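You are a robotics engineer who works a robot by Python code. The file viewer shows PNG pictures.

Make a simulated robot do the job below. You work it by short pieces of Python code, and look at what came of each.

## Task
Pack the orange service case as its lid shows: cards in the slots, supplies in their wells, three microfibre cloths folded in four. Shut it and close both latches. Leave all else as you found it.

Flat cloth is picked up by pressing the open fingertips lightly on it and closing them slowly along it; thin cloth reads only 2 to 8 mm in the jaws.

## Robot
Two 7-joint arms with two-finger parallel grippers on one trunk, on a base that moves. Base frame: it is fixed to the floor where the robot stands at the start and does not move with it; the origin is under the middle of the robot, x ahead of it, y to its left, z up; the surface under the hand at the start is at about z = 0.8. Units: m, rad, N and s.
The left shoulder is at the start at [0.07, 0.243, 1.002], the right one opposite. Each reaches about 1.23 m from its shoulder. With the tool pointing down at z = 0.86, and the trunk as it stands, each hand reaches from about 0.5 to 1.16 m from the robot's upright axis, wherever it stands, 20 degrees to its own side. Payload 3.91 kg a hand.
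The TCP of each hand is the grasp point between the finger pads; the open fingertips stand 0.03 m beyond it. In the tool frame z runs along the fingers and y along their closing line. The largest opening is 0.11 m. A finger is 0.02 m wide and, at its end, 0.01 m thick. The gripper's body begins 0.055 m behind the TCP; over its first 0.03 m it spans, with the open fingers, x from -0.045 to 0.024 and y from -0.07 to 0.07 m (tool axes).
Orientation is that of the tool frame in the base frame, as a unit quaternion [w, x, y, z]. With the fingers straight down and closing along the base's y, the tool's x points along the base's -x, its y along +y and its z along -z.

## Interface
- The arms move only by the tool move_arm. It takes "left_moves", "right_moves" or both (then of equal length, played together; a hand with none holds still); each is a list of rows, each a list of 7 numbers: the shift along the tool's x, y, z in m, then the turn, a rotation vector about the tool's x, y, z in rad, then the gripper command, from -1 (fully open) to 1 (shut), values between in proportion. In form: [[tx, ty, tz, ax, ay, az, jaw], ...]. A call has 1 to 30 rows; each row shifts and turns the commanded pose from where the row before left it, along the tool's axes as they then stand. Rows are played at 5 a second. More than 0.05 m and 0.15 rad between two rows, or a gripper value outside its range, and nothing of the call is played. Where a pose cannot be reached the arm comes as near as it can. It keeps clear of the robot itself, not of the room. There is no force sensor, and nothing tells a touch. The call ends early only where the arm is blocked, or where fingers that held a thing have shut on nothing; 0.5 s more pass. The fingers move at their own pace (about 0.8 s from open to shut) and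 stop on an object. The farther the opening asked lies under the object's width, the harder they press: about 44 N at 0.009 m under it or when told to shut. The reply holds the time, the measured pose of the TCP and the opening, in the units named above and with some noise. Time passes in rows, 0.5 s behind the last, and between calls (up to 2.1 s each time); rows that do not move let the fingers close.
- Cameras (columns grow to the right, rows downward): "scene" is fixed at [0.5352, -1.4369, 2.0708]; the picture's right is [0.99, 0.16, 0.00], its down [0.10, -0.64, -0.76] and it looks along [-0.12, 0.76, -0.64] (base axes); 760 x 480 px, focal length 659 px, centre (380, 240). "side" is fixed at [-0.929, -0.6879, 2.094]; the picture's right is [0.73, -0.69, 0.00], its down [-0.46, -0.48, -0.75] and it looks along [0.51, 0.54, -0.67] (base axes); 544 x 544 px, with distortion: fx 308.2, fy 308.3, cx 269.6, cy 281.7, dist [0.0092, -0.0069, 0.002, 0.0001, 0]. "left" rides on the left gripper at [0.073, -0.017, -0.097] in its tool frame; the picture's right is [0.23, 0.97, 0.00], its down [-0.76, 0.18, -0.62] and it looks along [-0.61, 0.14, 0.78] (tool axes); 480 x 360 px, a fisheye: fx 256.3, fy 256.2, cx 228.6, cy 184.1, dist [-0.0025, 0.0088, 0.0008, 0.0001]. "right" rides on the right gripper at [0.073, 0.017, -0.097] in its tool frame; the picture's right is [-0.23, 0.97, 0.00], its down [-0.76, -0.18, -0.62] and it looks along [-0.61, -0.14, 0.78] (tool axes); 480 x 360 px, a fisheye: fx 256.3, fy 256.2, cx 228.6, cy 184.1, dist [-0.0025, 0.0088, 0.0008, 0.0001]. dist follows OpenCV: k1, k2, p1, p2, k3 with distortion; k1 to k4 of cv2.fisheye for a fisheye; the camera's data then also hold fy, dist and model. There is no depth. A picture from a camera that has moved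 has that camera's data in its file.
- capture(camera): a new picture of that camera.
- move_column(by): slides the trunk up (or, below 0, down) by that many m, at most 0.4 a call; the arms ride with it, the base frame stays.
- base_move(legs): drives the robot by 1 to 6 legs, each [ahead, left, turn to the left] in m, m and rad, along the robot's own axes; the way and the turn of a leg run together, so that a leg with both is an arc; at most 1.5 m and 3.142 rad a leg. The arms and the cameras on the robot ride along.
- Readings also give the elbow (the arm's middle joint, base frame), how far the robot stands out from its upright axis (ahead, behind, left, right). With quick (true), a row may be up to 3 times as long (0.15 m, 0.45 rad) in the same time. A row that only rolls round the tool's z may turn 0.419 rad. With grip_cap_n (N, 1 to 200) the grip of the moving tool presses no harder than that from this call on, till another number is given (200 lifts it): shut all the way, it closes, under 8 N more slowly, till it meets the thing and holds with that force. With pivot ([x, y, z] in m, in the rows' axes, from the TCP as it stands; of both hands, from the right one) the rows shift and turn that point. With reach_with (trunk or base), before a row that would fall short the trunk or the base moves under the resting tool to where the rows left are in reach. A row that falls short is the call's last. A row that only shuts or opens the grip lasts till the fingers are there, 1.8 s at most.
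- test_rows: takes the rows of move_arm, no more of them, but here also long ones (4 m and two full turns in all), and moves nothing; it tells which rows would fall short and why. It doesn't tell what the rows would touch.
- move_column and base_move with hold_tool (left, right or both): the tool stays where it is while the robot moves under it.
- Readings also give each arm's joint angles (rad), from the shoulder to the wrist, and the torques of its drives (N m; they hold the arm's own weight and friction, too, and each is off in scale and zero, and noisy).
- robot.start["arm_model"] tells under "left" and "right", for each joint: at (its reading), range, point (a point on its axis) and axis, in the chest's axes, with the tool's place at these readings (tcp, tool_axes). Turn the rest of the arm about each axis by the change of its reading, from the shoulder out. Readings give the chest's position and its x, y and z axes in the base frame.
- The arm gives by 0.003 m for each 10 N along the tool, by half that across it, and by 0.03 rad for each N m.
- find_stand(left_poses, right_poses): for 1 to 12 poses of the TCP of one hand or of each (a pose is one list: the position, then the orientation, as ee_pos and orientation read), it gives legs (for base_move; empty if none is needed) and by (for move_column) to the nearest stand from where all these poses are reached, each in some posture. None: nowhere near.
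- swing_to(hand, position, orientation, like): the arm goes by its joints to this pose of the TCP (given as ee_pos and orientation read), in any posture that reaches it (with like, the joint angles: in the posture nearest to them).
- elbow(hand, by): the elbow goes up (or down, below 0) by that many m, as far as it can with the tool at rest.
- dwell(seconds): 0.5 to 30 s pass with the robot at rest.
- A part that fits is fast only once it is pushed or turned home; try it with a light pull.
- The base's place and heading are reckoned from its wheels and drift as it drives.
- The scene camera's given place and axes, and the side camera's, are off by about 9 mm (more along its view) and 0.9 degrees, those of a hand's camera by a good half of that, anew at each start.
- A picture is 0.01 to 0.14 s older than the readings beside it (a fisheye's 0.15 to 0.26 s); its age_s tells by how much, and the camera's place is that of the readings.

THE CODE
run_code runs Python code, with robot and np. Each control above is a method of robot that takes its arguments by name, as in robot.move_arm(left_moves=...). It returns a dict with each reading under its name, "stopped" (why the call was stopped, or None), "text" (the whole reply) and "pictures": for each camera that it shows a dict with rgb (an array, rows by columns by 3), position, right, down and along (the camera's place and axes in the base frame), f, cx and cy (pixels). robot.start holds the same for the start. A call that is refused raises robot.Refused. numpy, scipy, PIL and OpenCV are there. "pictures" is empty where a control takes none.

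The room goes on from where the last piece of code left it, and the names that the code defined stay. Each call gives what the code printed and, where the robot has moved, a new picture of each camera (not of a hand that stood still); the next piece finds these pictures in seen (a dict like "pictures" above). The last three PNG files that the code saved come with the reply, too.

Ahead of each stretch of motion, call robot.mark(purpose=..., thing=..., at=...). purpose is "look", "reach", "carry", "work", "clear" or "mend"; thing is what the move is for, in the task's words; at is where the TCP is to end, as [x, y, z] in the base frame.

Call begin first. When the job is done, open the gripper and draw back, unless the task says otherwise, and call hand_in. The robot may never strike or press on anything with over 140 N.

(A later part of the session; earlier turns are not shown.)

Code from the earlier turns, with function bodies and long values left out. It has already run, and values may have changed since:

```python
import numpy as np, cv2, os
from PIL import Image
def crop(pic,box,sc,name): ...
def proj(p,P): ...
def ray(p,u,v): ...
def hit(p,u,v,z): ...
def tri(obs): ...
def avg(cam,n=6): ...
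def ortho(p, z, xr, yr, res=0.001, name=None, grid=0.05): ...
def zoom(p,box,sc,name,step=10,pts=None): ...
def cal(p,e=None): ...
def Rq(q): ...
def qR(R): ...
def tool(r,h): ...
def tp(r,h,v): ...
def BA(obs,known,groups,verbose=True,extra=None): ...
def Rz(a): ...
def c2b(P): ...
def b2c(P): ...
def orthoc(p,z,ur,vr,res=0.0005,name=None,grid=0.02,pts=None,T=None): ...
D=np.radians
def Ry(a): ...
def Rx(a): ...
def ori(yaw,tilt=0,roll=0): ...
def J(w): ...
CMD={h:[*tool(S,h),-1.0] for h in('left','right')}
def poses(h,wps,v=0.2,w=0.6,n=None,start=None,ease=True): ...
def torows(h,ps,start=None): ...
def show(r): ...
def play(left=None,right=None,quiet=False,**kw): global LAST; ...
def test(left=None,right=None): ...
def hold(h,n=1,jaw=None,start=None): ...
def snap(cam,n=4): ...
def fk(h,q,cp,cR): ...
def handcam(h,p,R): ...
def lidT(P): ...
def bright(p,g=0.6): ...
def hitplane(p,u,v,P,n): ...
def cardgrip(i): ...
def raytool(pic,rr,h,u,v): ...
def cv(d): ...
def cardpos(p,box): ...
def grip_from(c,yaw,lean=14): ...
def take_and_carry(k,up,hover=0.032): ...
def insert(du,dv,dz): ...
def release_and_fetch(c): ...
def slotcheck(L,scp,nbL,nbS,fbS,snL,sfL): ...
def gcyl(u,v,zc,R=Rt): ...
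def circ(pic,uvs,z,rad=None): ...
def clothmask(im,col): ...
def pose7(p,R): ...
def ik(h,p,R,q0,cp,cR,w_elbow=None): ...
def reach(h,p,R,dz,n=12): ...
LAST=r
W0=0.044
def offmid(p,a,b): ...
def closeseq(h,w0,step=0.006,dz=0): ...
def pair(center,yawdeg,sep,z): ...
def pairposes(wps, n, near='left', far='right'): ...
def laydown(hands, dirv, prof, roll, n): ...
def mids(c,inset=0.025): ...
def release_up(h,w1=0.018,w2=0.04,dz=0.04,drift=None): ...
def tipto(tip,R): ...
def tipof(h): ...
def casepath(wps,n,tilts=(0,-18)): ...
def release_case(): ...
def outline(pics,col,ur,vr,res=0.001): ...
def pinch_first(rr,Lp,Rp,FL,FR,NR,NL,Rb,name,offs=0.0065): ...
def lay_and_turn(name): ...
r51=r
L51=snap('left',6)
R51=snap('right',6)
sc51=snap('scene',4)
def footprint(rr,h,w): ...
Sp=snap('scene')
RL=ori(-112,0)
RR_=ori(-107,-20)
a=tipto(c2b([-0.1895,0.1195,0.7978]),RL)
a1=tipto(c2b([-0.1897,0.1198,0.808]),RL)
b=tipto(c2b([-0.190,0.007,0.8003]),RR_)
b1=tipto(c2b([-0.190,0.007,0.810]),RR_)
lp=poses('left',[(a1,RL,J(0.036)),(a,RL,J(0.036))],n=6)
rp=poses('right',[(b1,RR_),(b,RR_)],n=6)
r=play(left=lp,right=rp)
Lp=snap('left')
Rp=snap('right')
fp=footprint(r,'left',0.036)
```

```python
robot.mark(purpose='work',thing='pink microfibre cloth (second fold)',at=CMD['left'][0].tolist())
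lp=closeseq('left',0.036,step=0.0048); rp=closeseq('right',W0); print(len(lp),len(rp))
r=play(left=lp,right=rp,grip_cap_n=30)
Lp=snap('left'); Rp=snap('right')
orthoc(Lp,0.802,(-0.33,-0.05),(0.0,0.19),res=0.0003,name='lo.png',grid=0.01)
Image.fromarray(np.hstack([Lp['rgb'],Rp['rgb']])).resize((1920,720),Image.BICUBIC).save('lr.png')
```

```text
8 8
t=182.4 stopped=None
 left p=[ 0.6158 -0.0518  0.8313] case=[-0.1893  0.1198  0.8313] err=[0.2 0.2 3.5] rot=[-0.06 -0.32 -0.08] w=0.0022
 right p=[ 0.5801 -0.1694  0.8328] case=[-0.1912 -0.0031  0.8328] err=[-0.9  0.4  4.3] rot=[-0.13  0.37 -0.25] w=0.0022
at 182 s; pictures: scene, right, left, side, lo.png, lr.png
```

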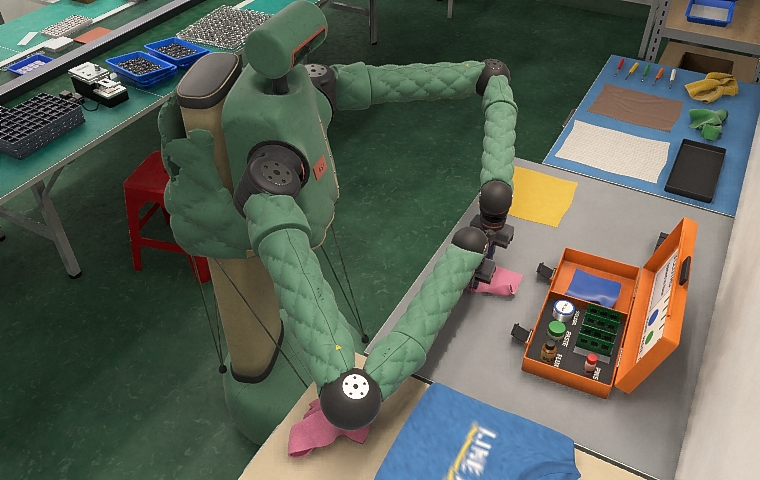

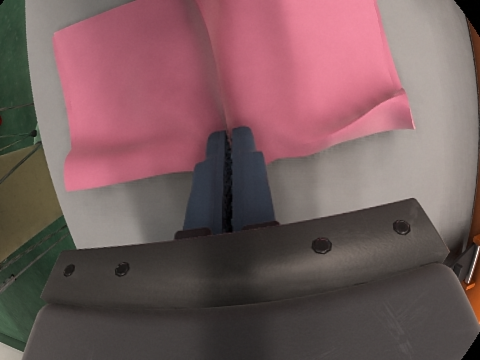

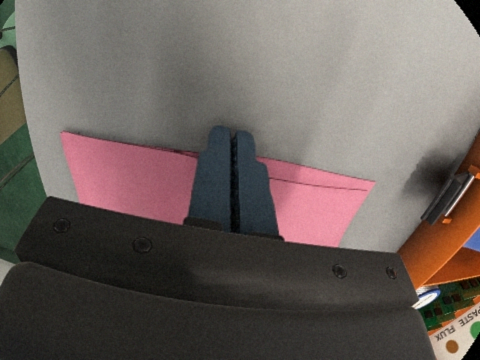

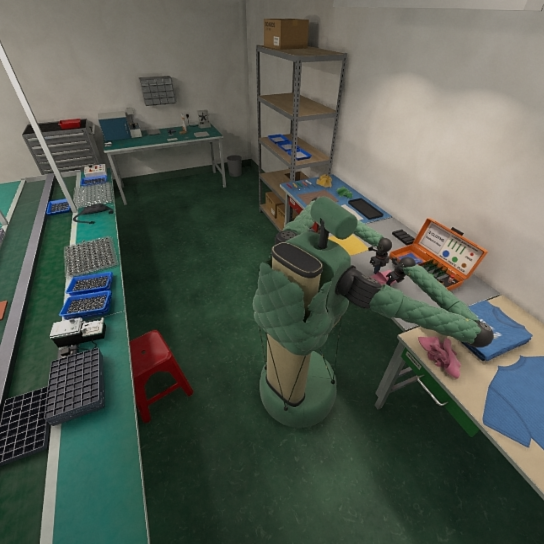

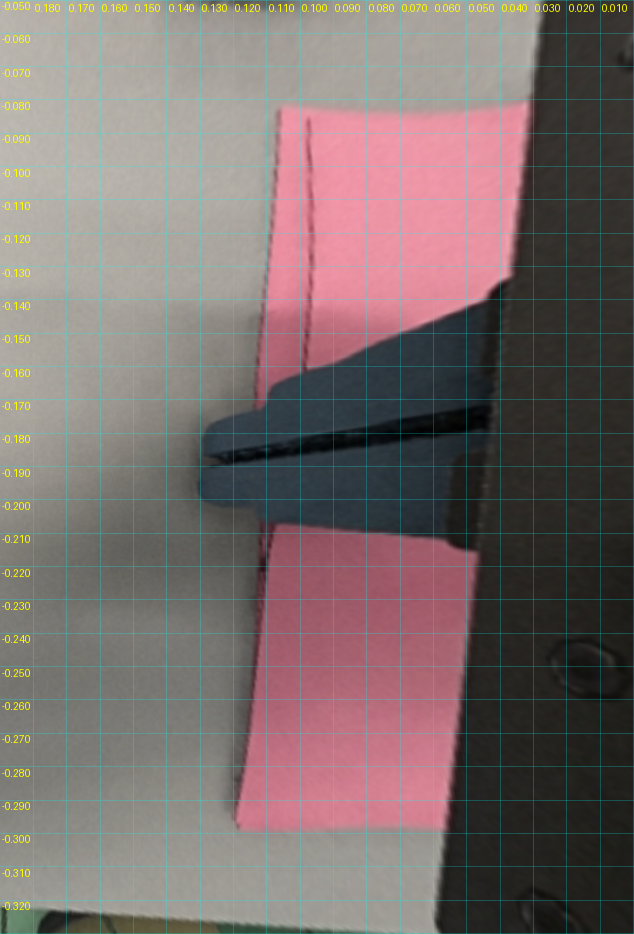

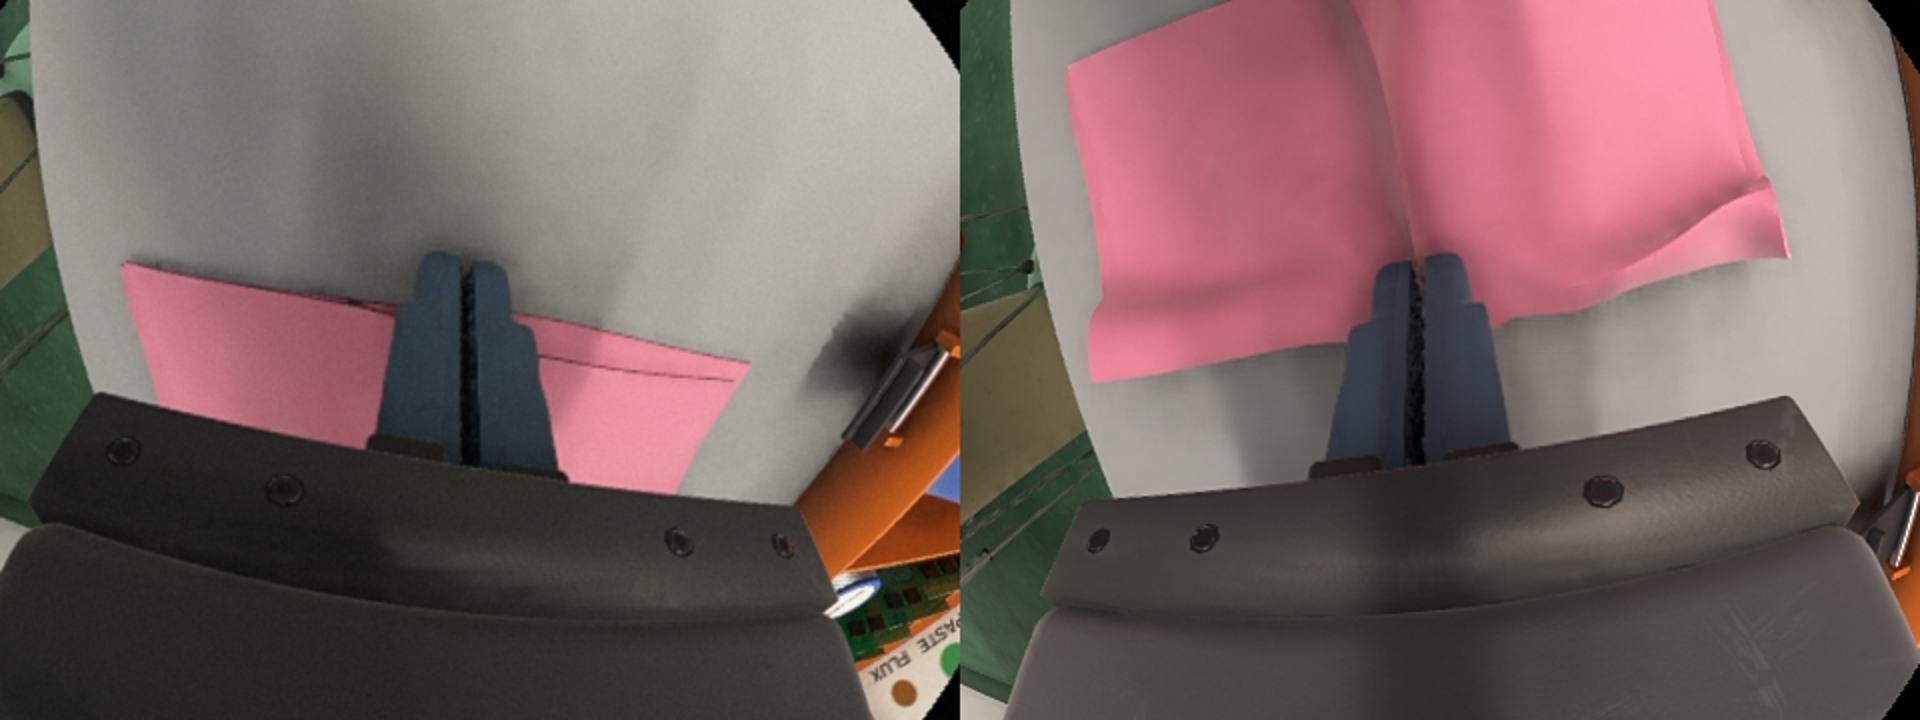

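```python
tl=b2c(tipof('left')); tr=b2c(tipof('right')); print(tl,tr)
dLR=np.array([0.0,-0.111,0.0025])
ps=casepath([(-0.1895,0.121,0.85,0),(-0.186,0.132,0.91,0),(-0.165,0.152,0.948,0)],10,tilts=(0,-19))
test(**ps)
robot.mark(purpose='work',thing='pink microfibre cloth (second fold)',at=ps['left'][-1][0].tolist())
r=play(**ps)
Lp=snap('left'); Rp=snap('right'); Sp=snap('scene'); 
Image.fromarray(np.hstack([Lp['rgb'],Rp['rgb']])).resize((1920,720),Image.BICUBIC).save('lr.png')
zoom(Sp,(440,190,640,360),6,'s.png')
```

```text
[-0.1895  0.1195  0.7978] [-0.19    0.007   0.8003]
every row is in reach
t=185.4 stopped=None
 left p=[ 0.649  -0.0272  0.9793] case=[-0.1642  0.1526  0.9793] err=[0.9 0.3 1.3] rot=[-0.02 -0.16  0.07] w=0.0022
 right p=[ 0.6146 -0.1419  0.9801] case=[-0.1656  0.0328  0.9801] err=[-0.1  1.7  1.2] rot=[-0.18  0.18  0.01] w=0.0022
at 186 s; pictures: scene, right, left, side, lr.png, s.png
```

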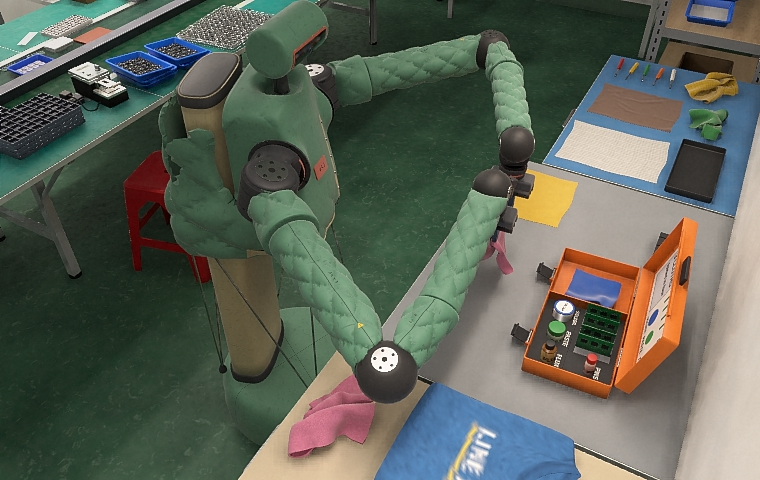

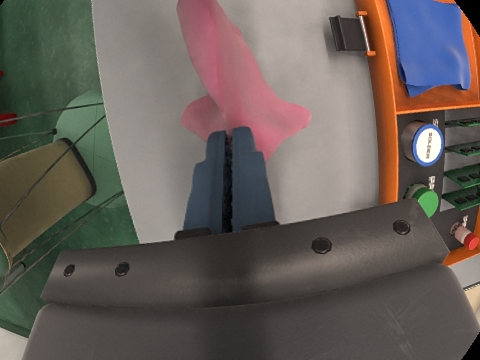

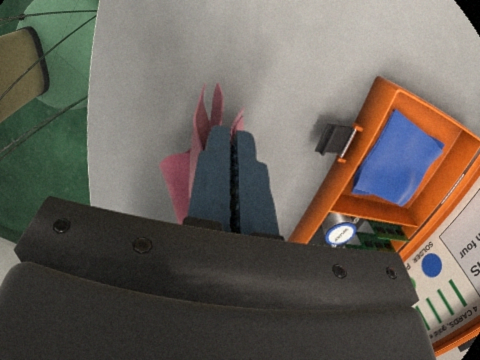

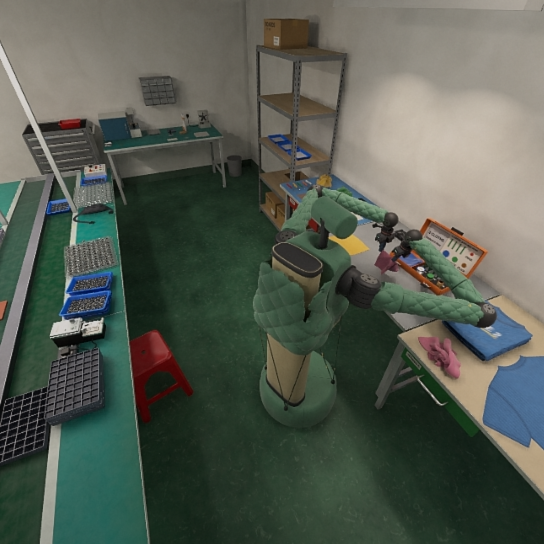

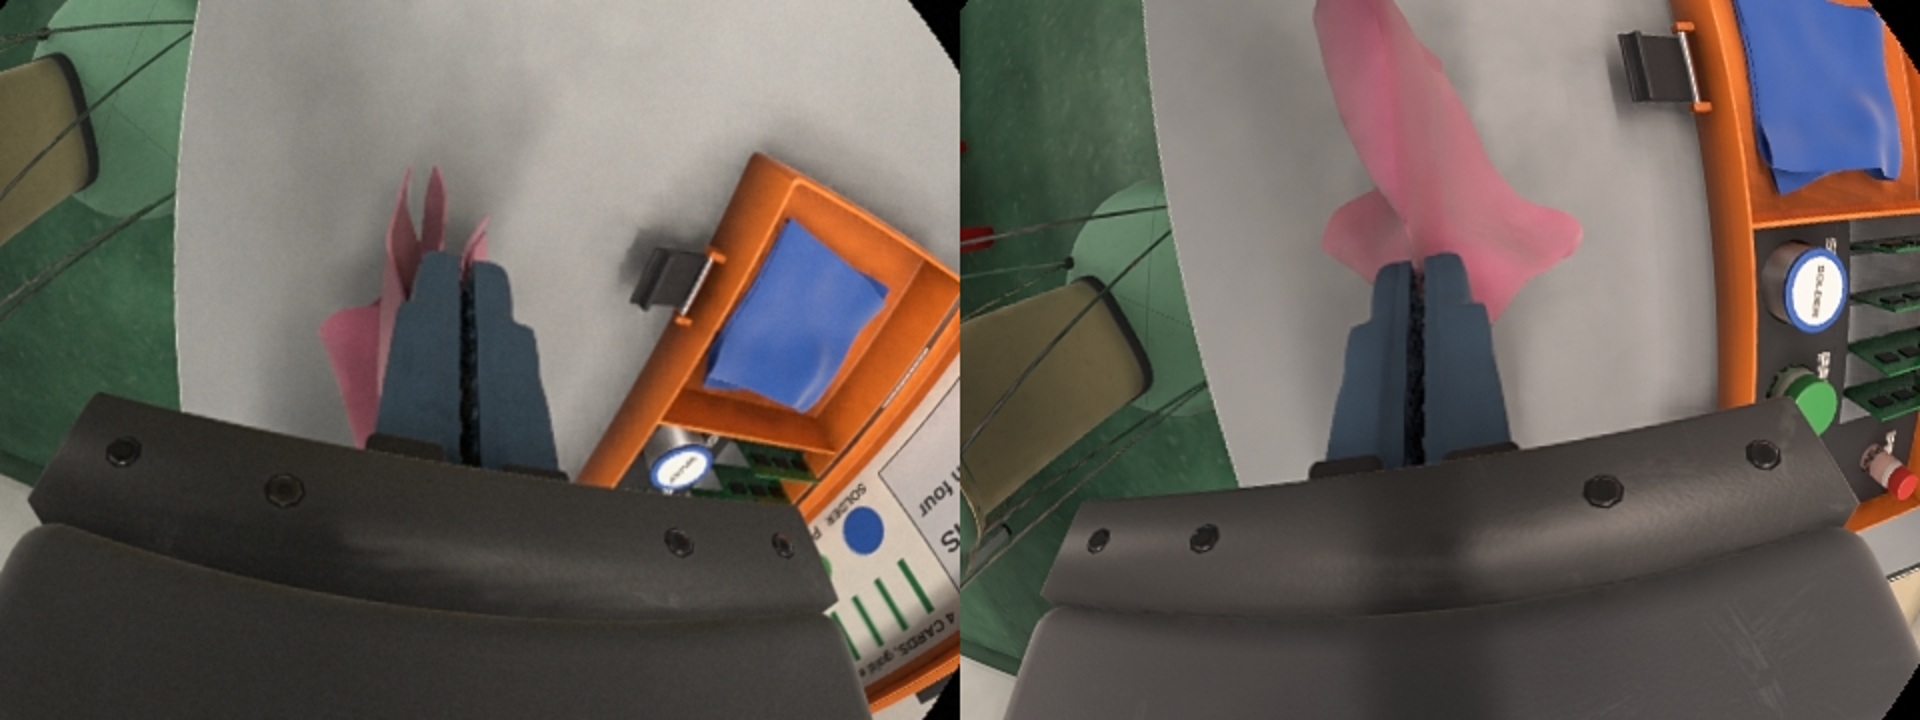

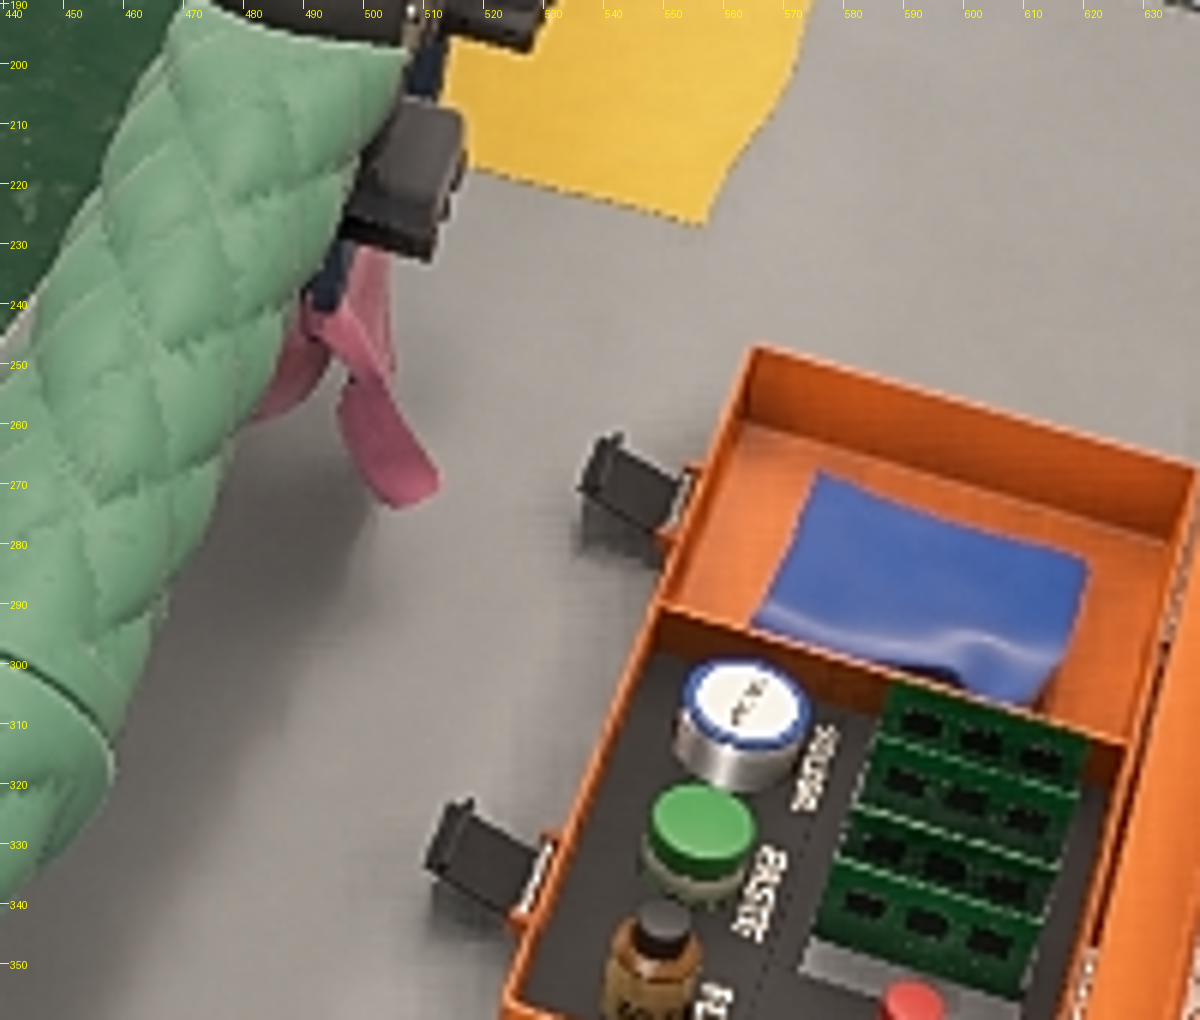

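```python
W=[(-0.09,0.172,0.956,0),(-0.03,0.176,0.947,3),(0.02,0.176,0.913,7),(0.07,0.176,0.878,10),(0.118,0.176,0.850,9),(0.148,0.176,0.827,8)]
ps=casepath(W,24,tilts=(0,-18))
test(**ps)
robot.mark(purpose='carry',thing='pink microfibre cloth',at=ps['left'][-1][0].tolist())
r=play(**ps)
Lp=snap('left'); Rp=snap('right'); Sp=snap('scene'); 
Image.fromarray(np.hstack([Lp['rgb'],Rp['rgb']])).resize((1920,720),Image.BICUBIC).save('lr.png')
zoom(Sp,(500,190,700,360),6,'s.png')
```

```text
every row is in reach
t=191.1 stopped=None
 left p=[ 0.9601 -0.0922  0.8586] case=[0.1527 0.176  0.8586] err=[ 0.5 -0.1  1.9] rot=[-0.18 -0.27  0.2 ] w=0.0022
 right p=[ 0.9258 -0.2061  0.8603] case=[0.1512 0.0571 0.8603] err=[-0.4  1.5  2.5] rot=[ 0.04 -0.02 -0.12] w=0.0022
at 191 s; pictures: scene, right, left, side, lr.png, s.png
```

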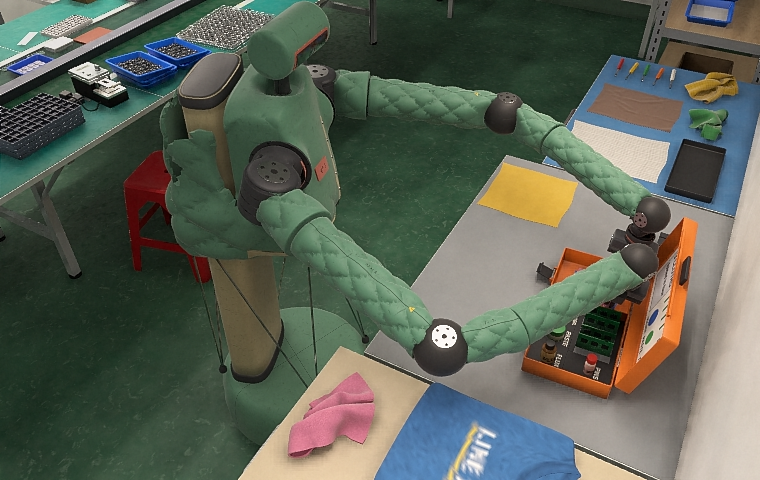

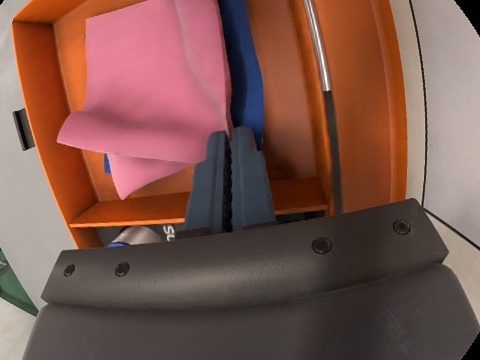

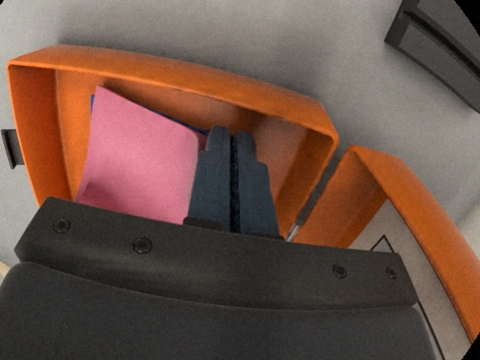

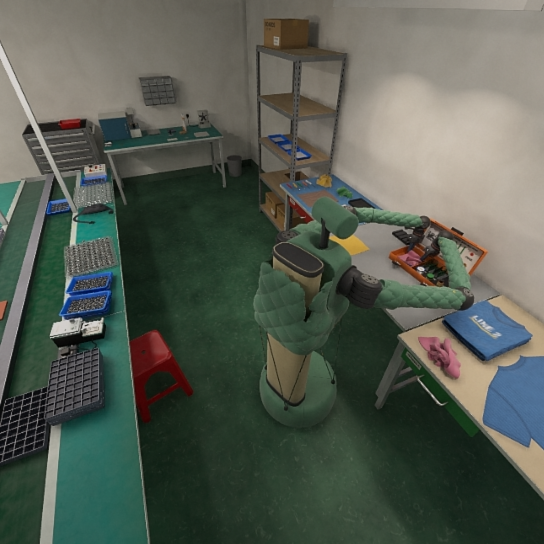

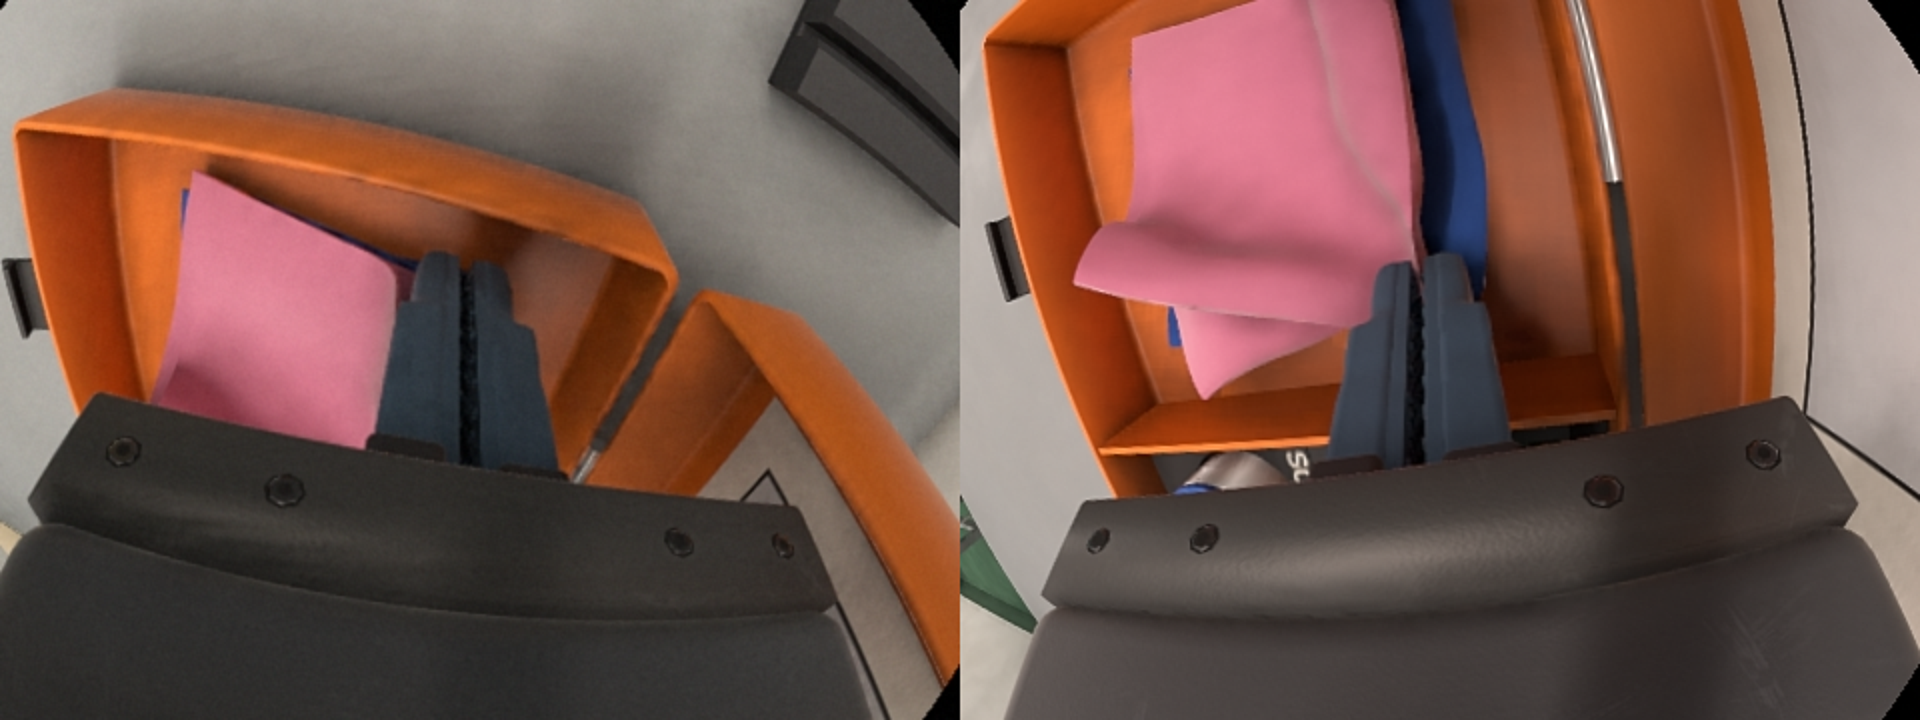

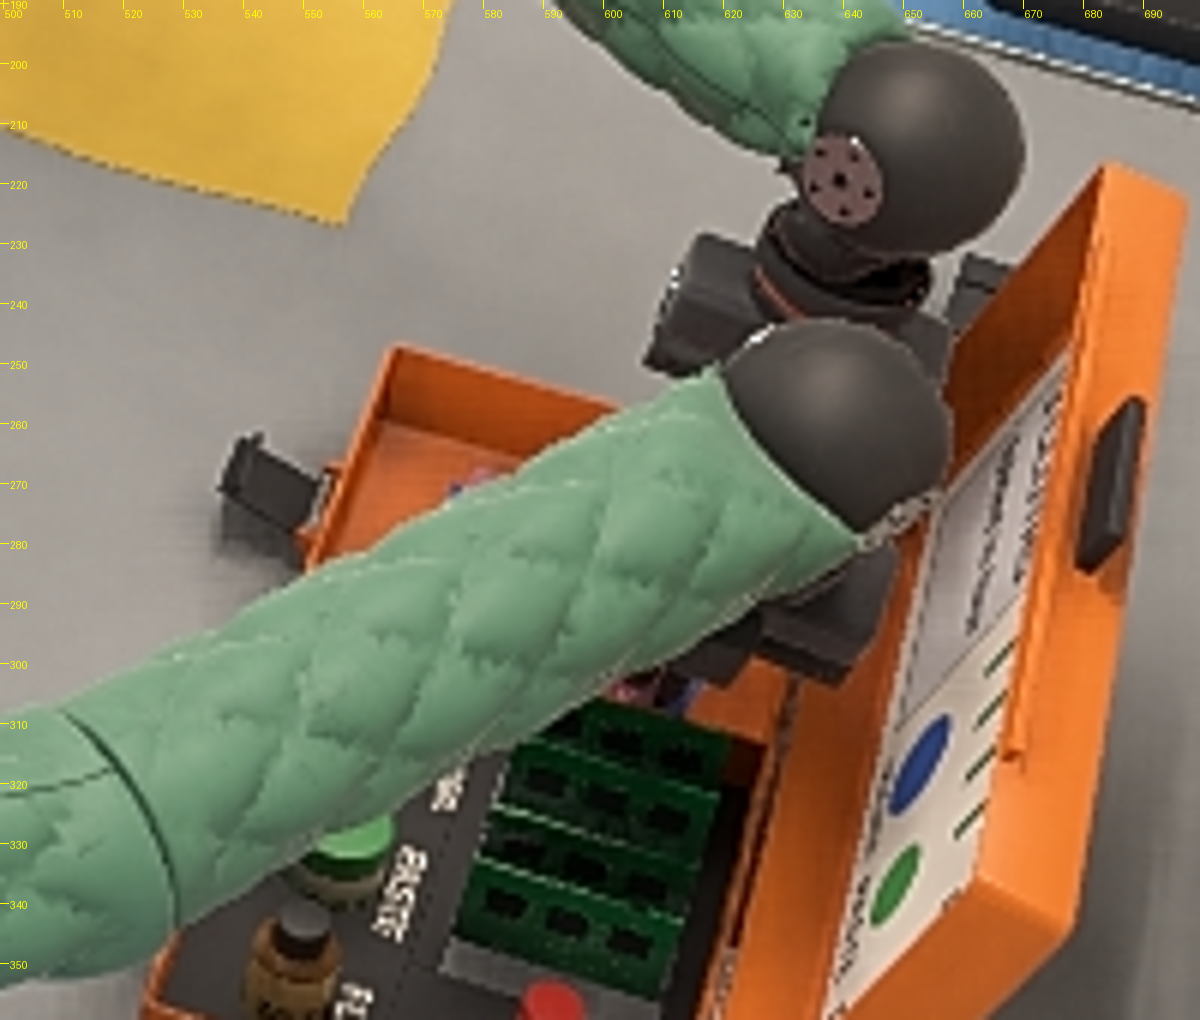

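```python
def out_of_case():
    rel=release_case(); out={}
    for h,t in(('left',0),('right',-18)):
        p,R,j=rel[h][-1]; c=b2c(p+0.03*R[:,2])
        R1=ori(-106.03,t)
        w=[(tipto(c2b([c[0]-0.02,c[1]+0.002,0.90]),R1),R1,J(0.035)),(tipto(c2b([c[0]-0.075,c[1]+0.012,0.935]),R1),R1,J(W0))]
        out[h]=rel[h]+poses(h,w,start=rel[h][-1],n=6)
    return out
ps=out_of_case(); test(**ps)
robot.mark(purpose='clear',thing='pink microfibre cloth',at=ps['left'][-1][0].tolist())
r=play(**ps)
Lp=snap('left'); Rp=snap('right'); Sp=snap('scene'); 
Image.fromarray(np.hstack([Lp['rgb'],Rp['rgb']])).resize((1920,720),Image.BICUBIC).save('lr.png')
zoom(Sp,(500,190,700,360),6,'s.png')
```

```text
every row is in reach
t=194.6 stopped=None
 left p=[ 0.8883 -0.0585  0.9667] case=[0.0744 0.1886 0.9667] err=[-0.4  0.7  1.7] rot=[-0.16  0.02  0.23] w=0.0425
 right p=[ 0.8543 -0.1729  0.9657] case=[0.0733 0.0692 0.9657] err=[-1.2  1.9  2.2] rot=[-0.18 -0.15 -0.1 ] w=0.0428
at 195 s; pictures: scene, right, left, side, lr.png, s.png
```

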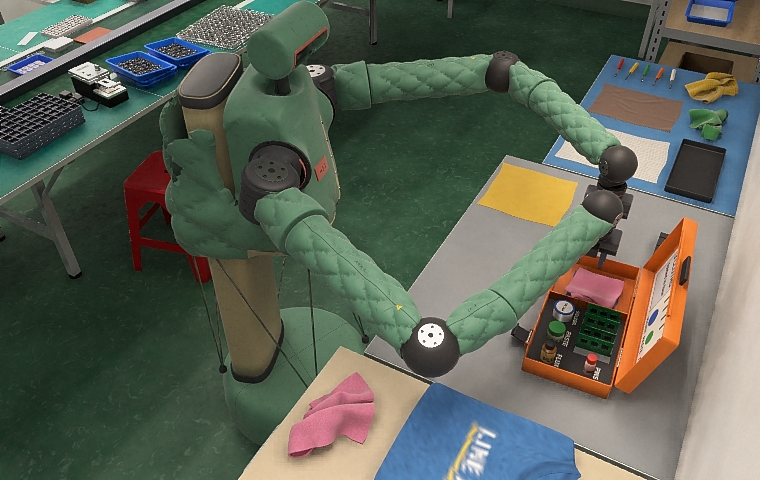

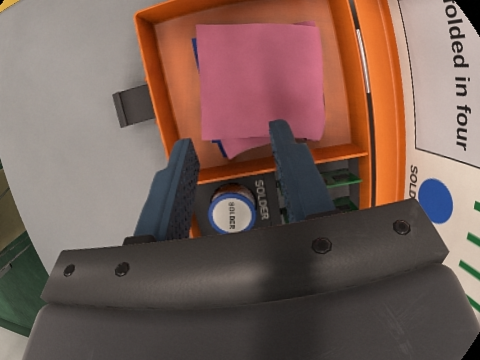

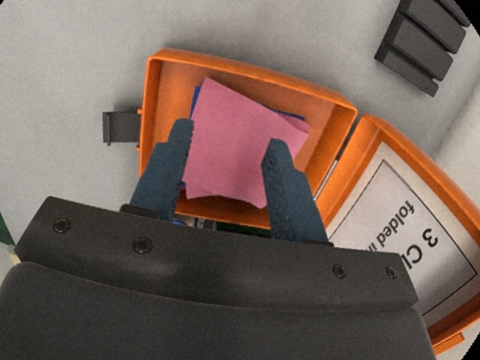

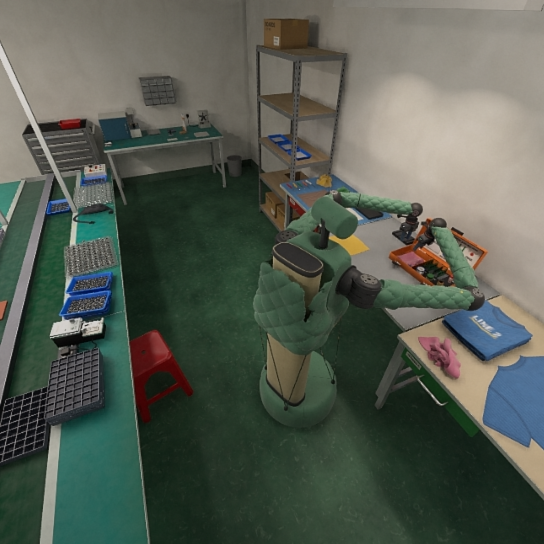

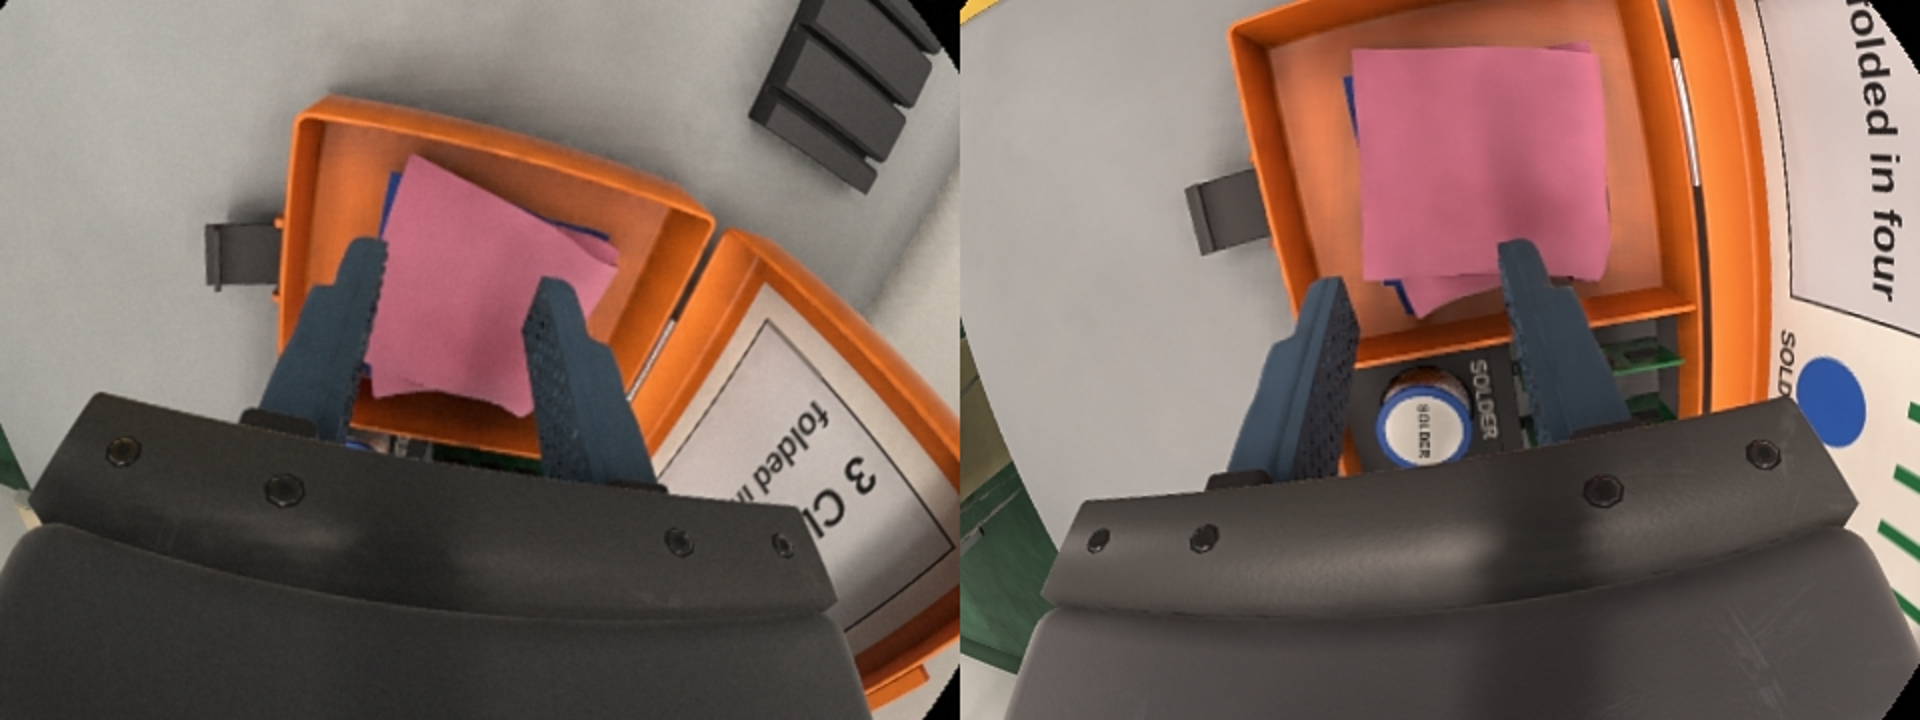

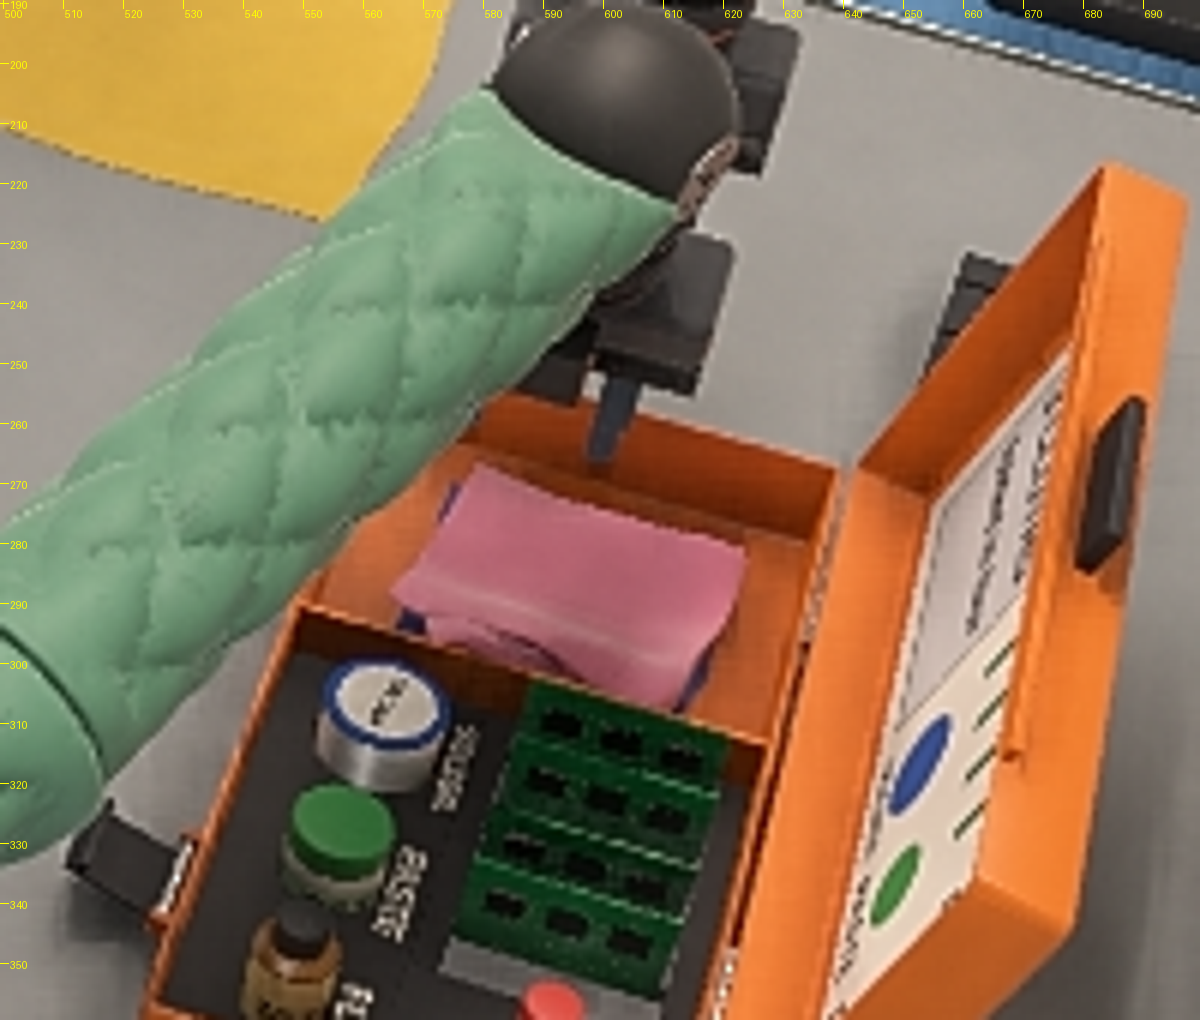

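```python
cL,cR,cS=cal(Lp),cal(Rp),cal(Sp)
for nm,l,rr,s in [('FLtop',(411/2,155/2),((1353-960)/2,50/2),(500+476/6,190+463/6)),('BLtop',(617/2,267/2),((1598-960)/2,54/2),(500+745/6,190+549/6)),('FRtop',(374/2,378/2),((1364-960)/2,277/2),(500+394/6,190+594/6)),('BRtop',(530/2,408/2),((1606-960)/2,272/2),(500+678/6,190+704/6))]:
    P=tri([(cL,*l),(cR,*rr),(cS,*s)]); P=P[0] if isinstance(P,tuple) else P; print(nm,b2c(P).round(4))
Yc=[np.array(x) for x in [(-0.037,0.597),(-0.047,0.343),(-0.299,0.355),(-0.291,0.607)]]
orthoc(Sp,0.8005,(-0.34,0.02),(0.28,0.68),res=0.0005,name='yo.png',grid=0.02,pts=Yc)
far=np.array([-0.035,0.468]); near=np.array([-0.290,0.480]); d=(far-near)/np.linalg.norm(far-near); yaw=np.degrees(np.arctan2(d[1],d[0]))-16.03; print('yaw',yaw)
n_=np.array([-d[1],d[0]])
pf=far-0.025*d+0.008*n_; pn=near+0.025*d+0.009*n_
RY=ori(yaw)
A=c2b([*pn,0.86]); B=c2b([*pf,0.86]); print(A,B)
lp=poses('left',[(c2b([-0.08,0.33,0.98]),ori(-70)),(c2b([-0.22,0.46,0.94]),ori(-28)),(A,RY,J(W0))],n=20)
rp=poses('right',[(c2b([0.02,0.17,0.98]),ori(-70,-8)),(c2b([-0.04,0.40,0.94]),ori(-28)),(B,RY,J(W0))],n=20)
print(len(lp),len(rp))
t=test(left=lp+[(A-[0,0,0.033],RY,J(W0))],right=rp+[(B-[0,0,0.033],RY,J(W0))])
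```

```text
FLtop [0.0511 0.1878 0.8094]
BLtop [0.1699 0.1594 0.8282]
FRtop [0.0423 0.0655 0.8369]
BRtop [0.1562 0.0509 0.8294]
yaw -18.72428428985609
[0.6451 0.3227 0.86  ] [0.8392 0.2559 0.86  ]
20 20
every row is in reach
at 195 s; pictures: scene, side, yo.png
```

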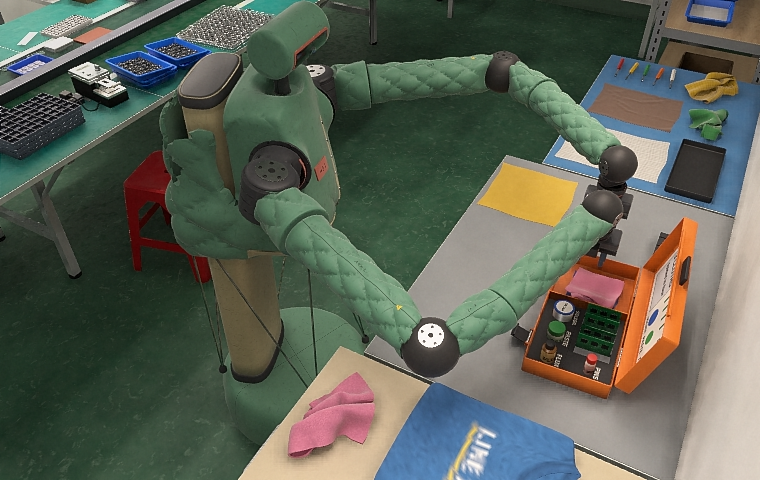

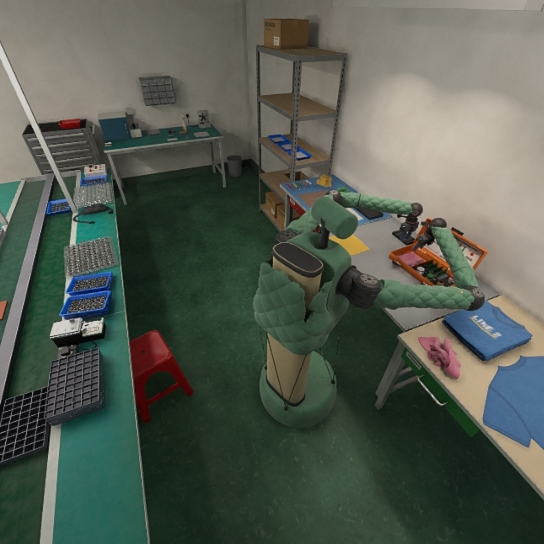

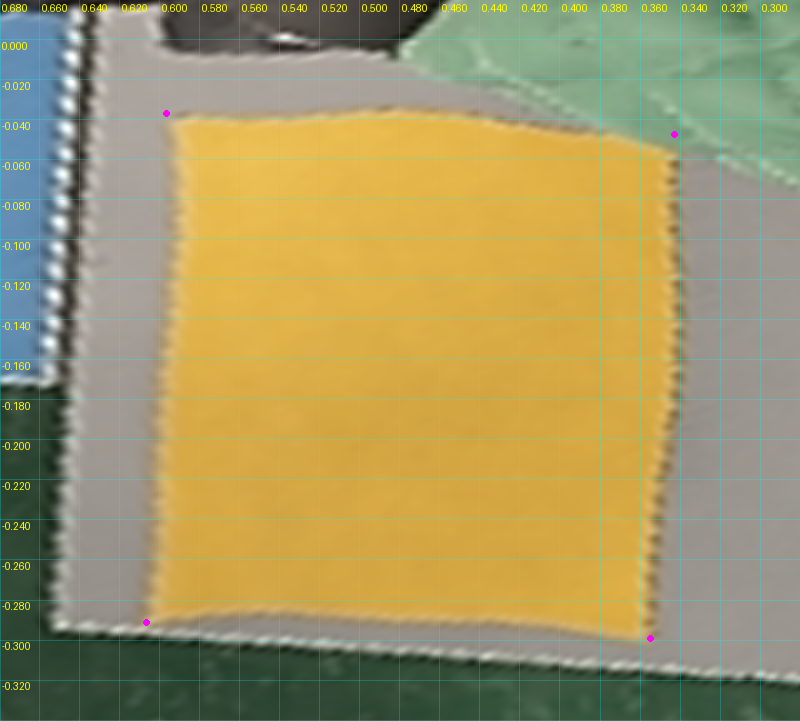

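```python
robot.mark(purpose='reach',thing='yellow microfibre cloth',at=A.tolist())
r=play(left=lp+[lp[-1]],right=rp)
Lp=snap('left'); Rp=snap('right'); 
Image.fromarray(np.hstack([Lp['rgb'],Rp['rgb']])).resize((1920,720),Image.BICUBIC).save('lr.png')
orthoc(Lp,0.8005,(-0.33,-0.13),(0.31,0.65),res=0.0003,name='lo.png',grid=0.02,pts=footprint(r,'left',W0))
orthoc(Rp,0.8005,(-0.2,0.0),(0.31,0.65),res=0.0003,name='ro.png',grid=0.02,pts=footprint(r,'right',W0))
```

```text
t=199.7 stopped=None
 left p=[0.6458 0.3227 0.8608] case=[-0.2639  0.488   0.8608] err=[ 0.7 -0.   0.8] rot=[ 0.08 -0.24  0.16] w=0.0425
 right p=[0.8389 0.2582 0.8612] case=[-0.0605  0.4793  0.8612] err=[-0.3  2.3  1.2] rot=[ 0.21 -0.15 -0.08] w=0.0428
at 200 s; pictures: scene, right, left, side, lr.png, lo.png, ro.png
```

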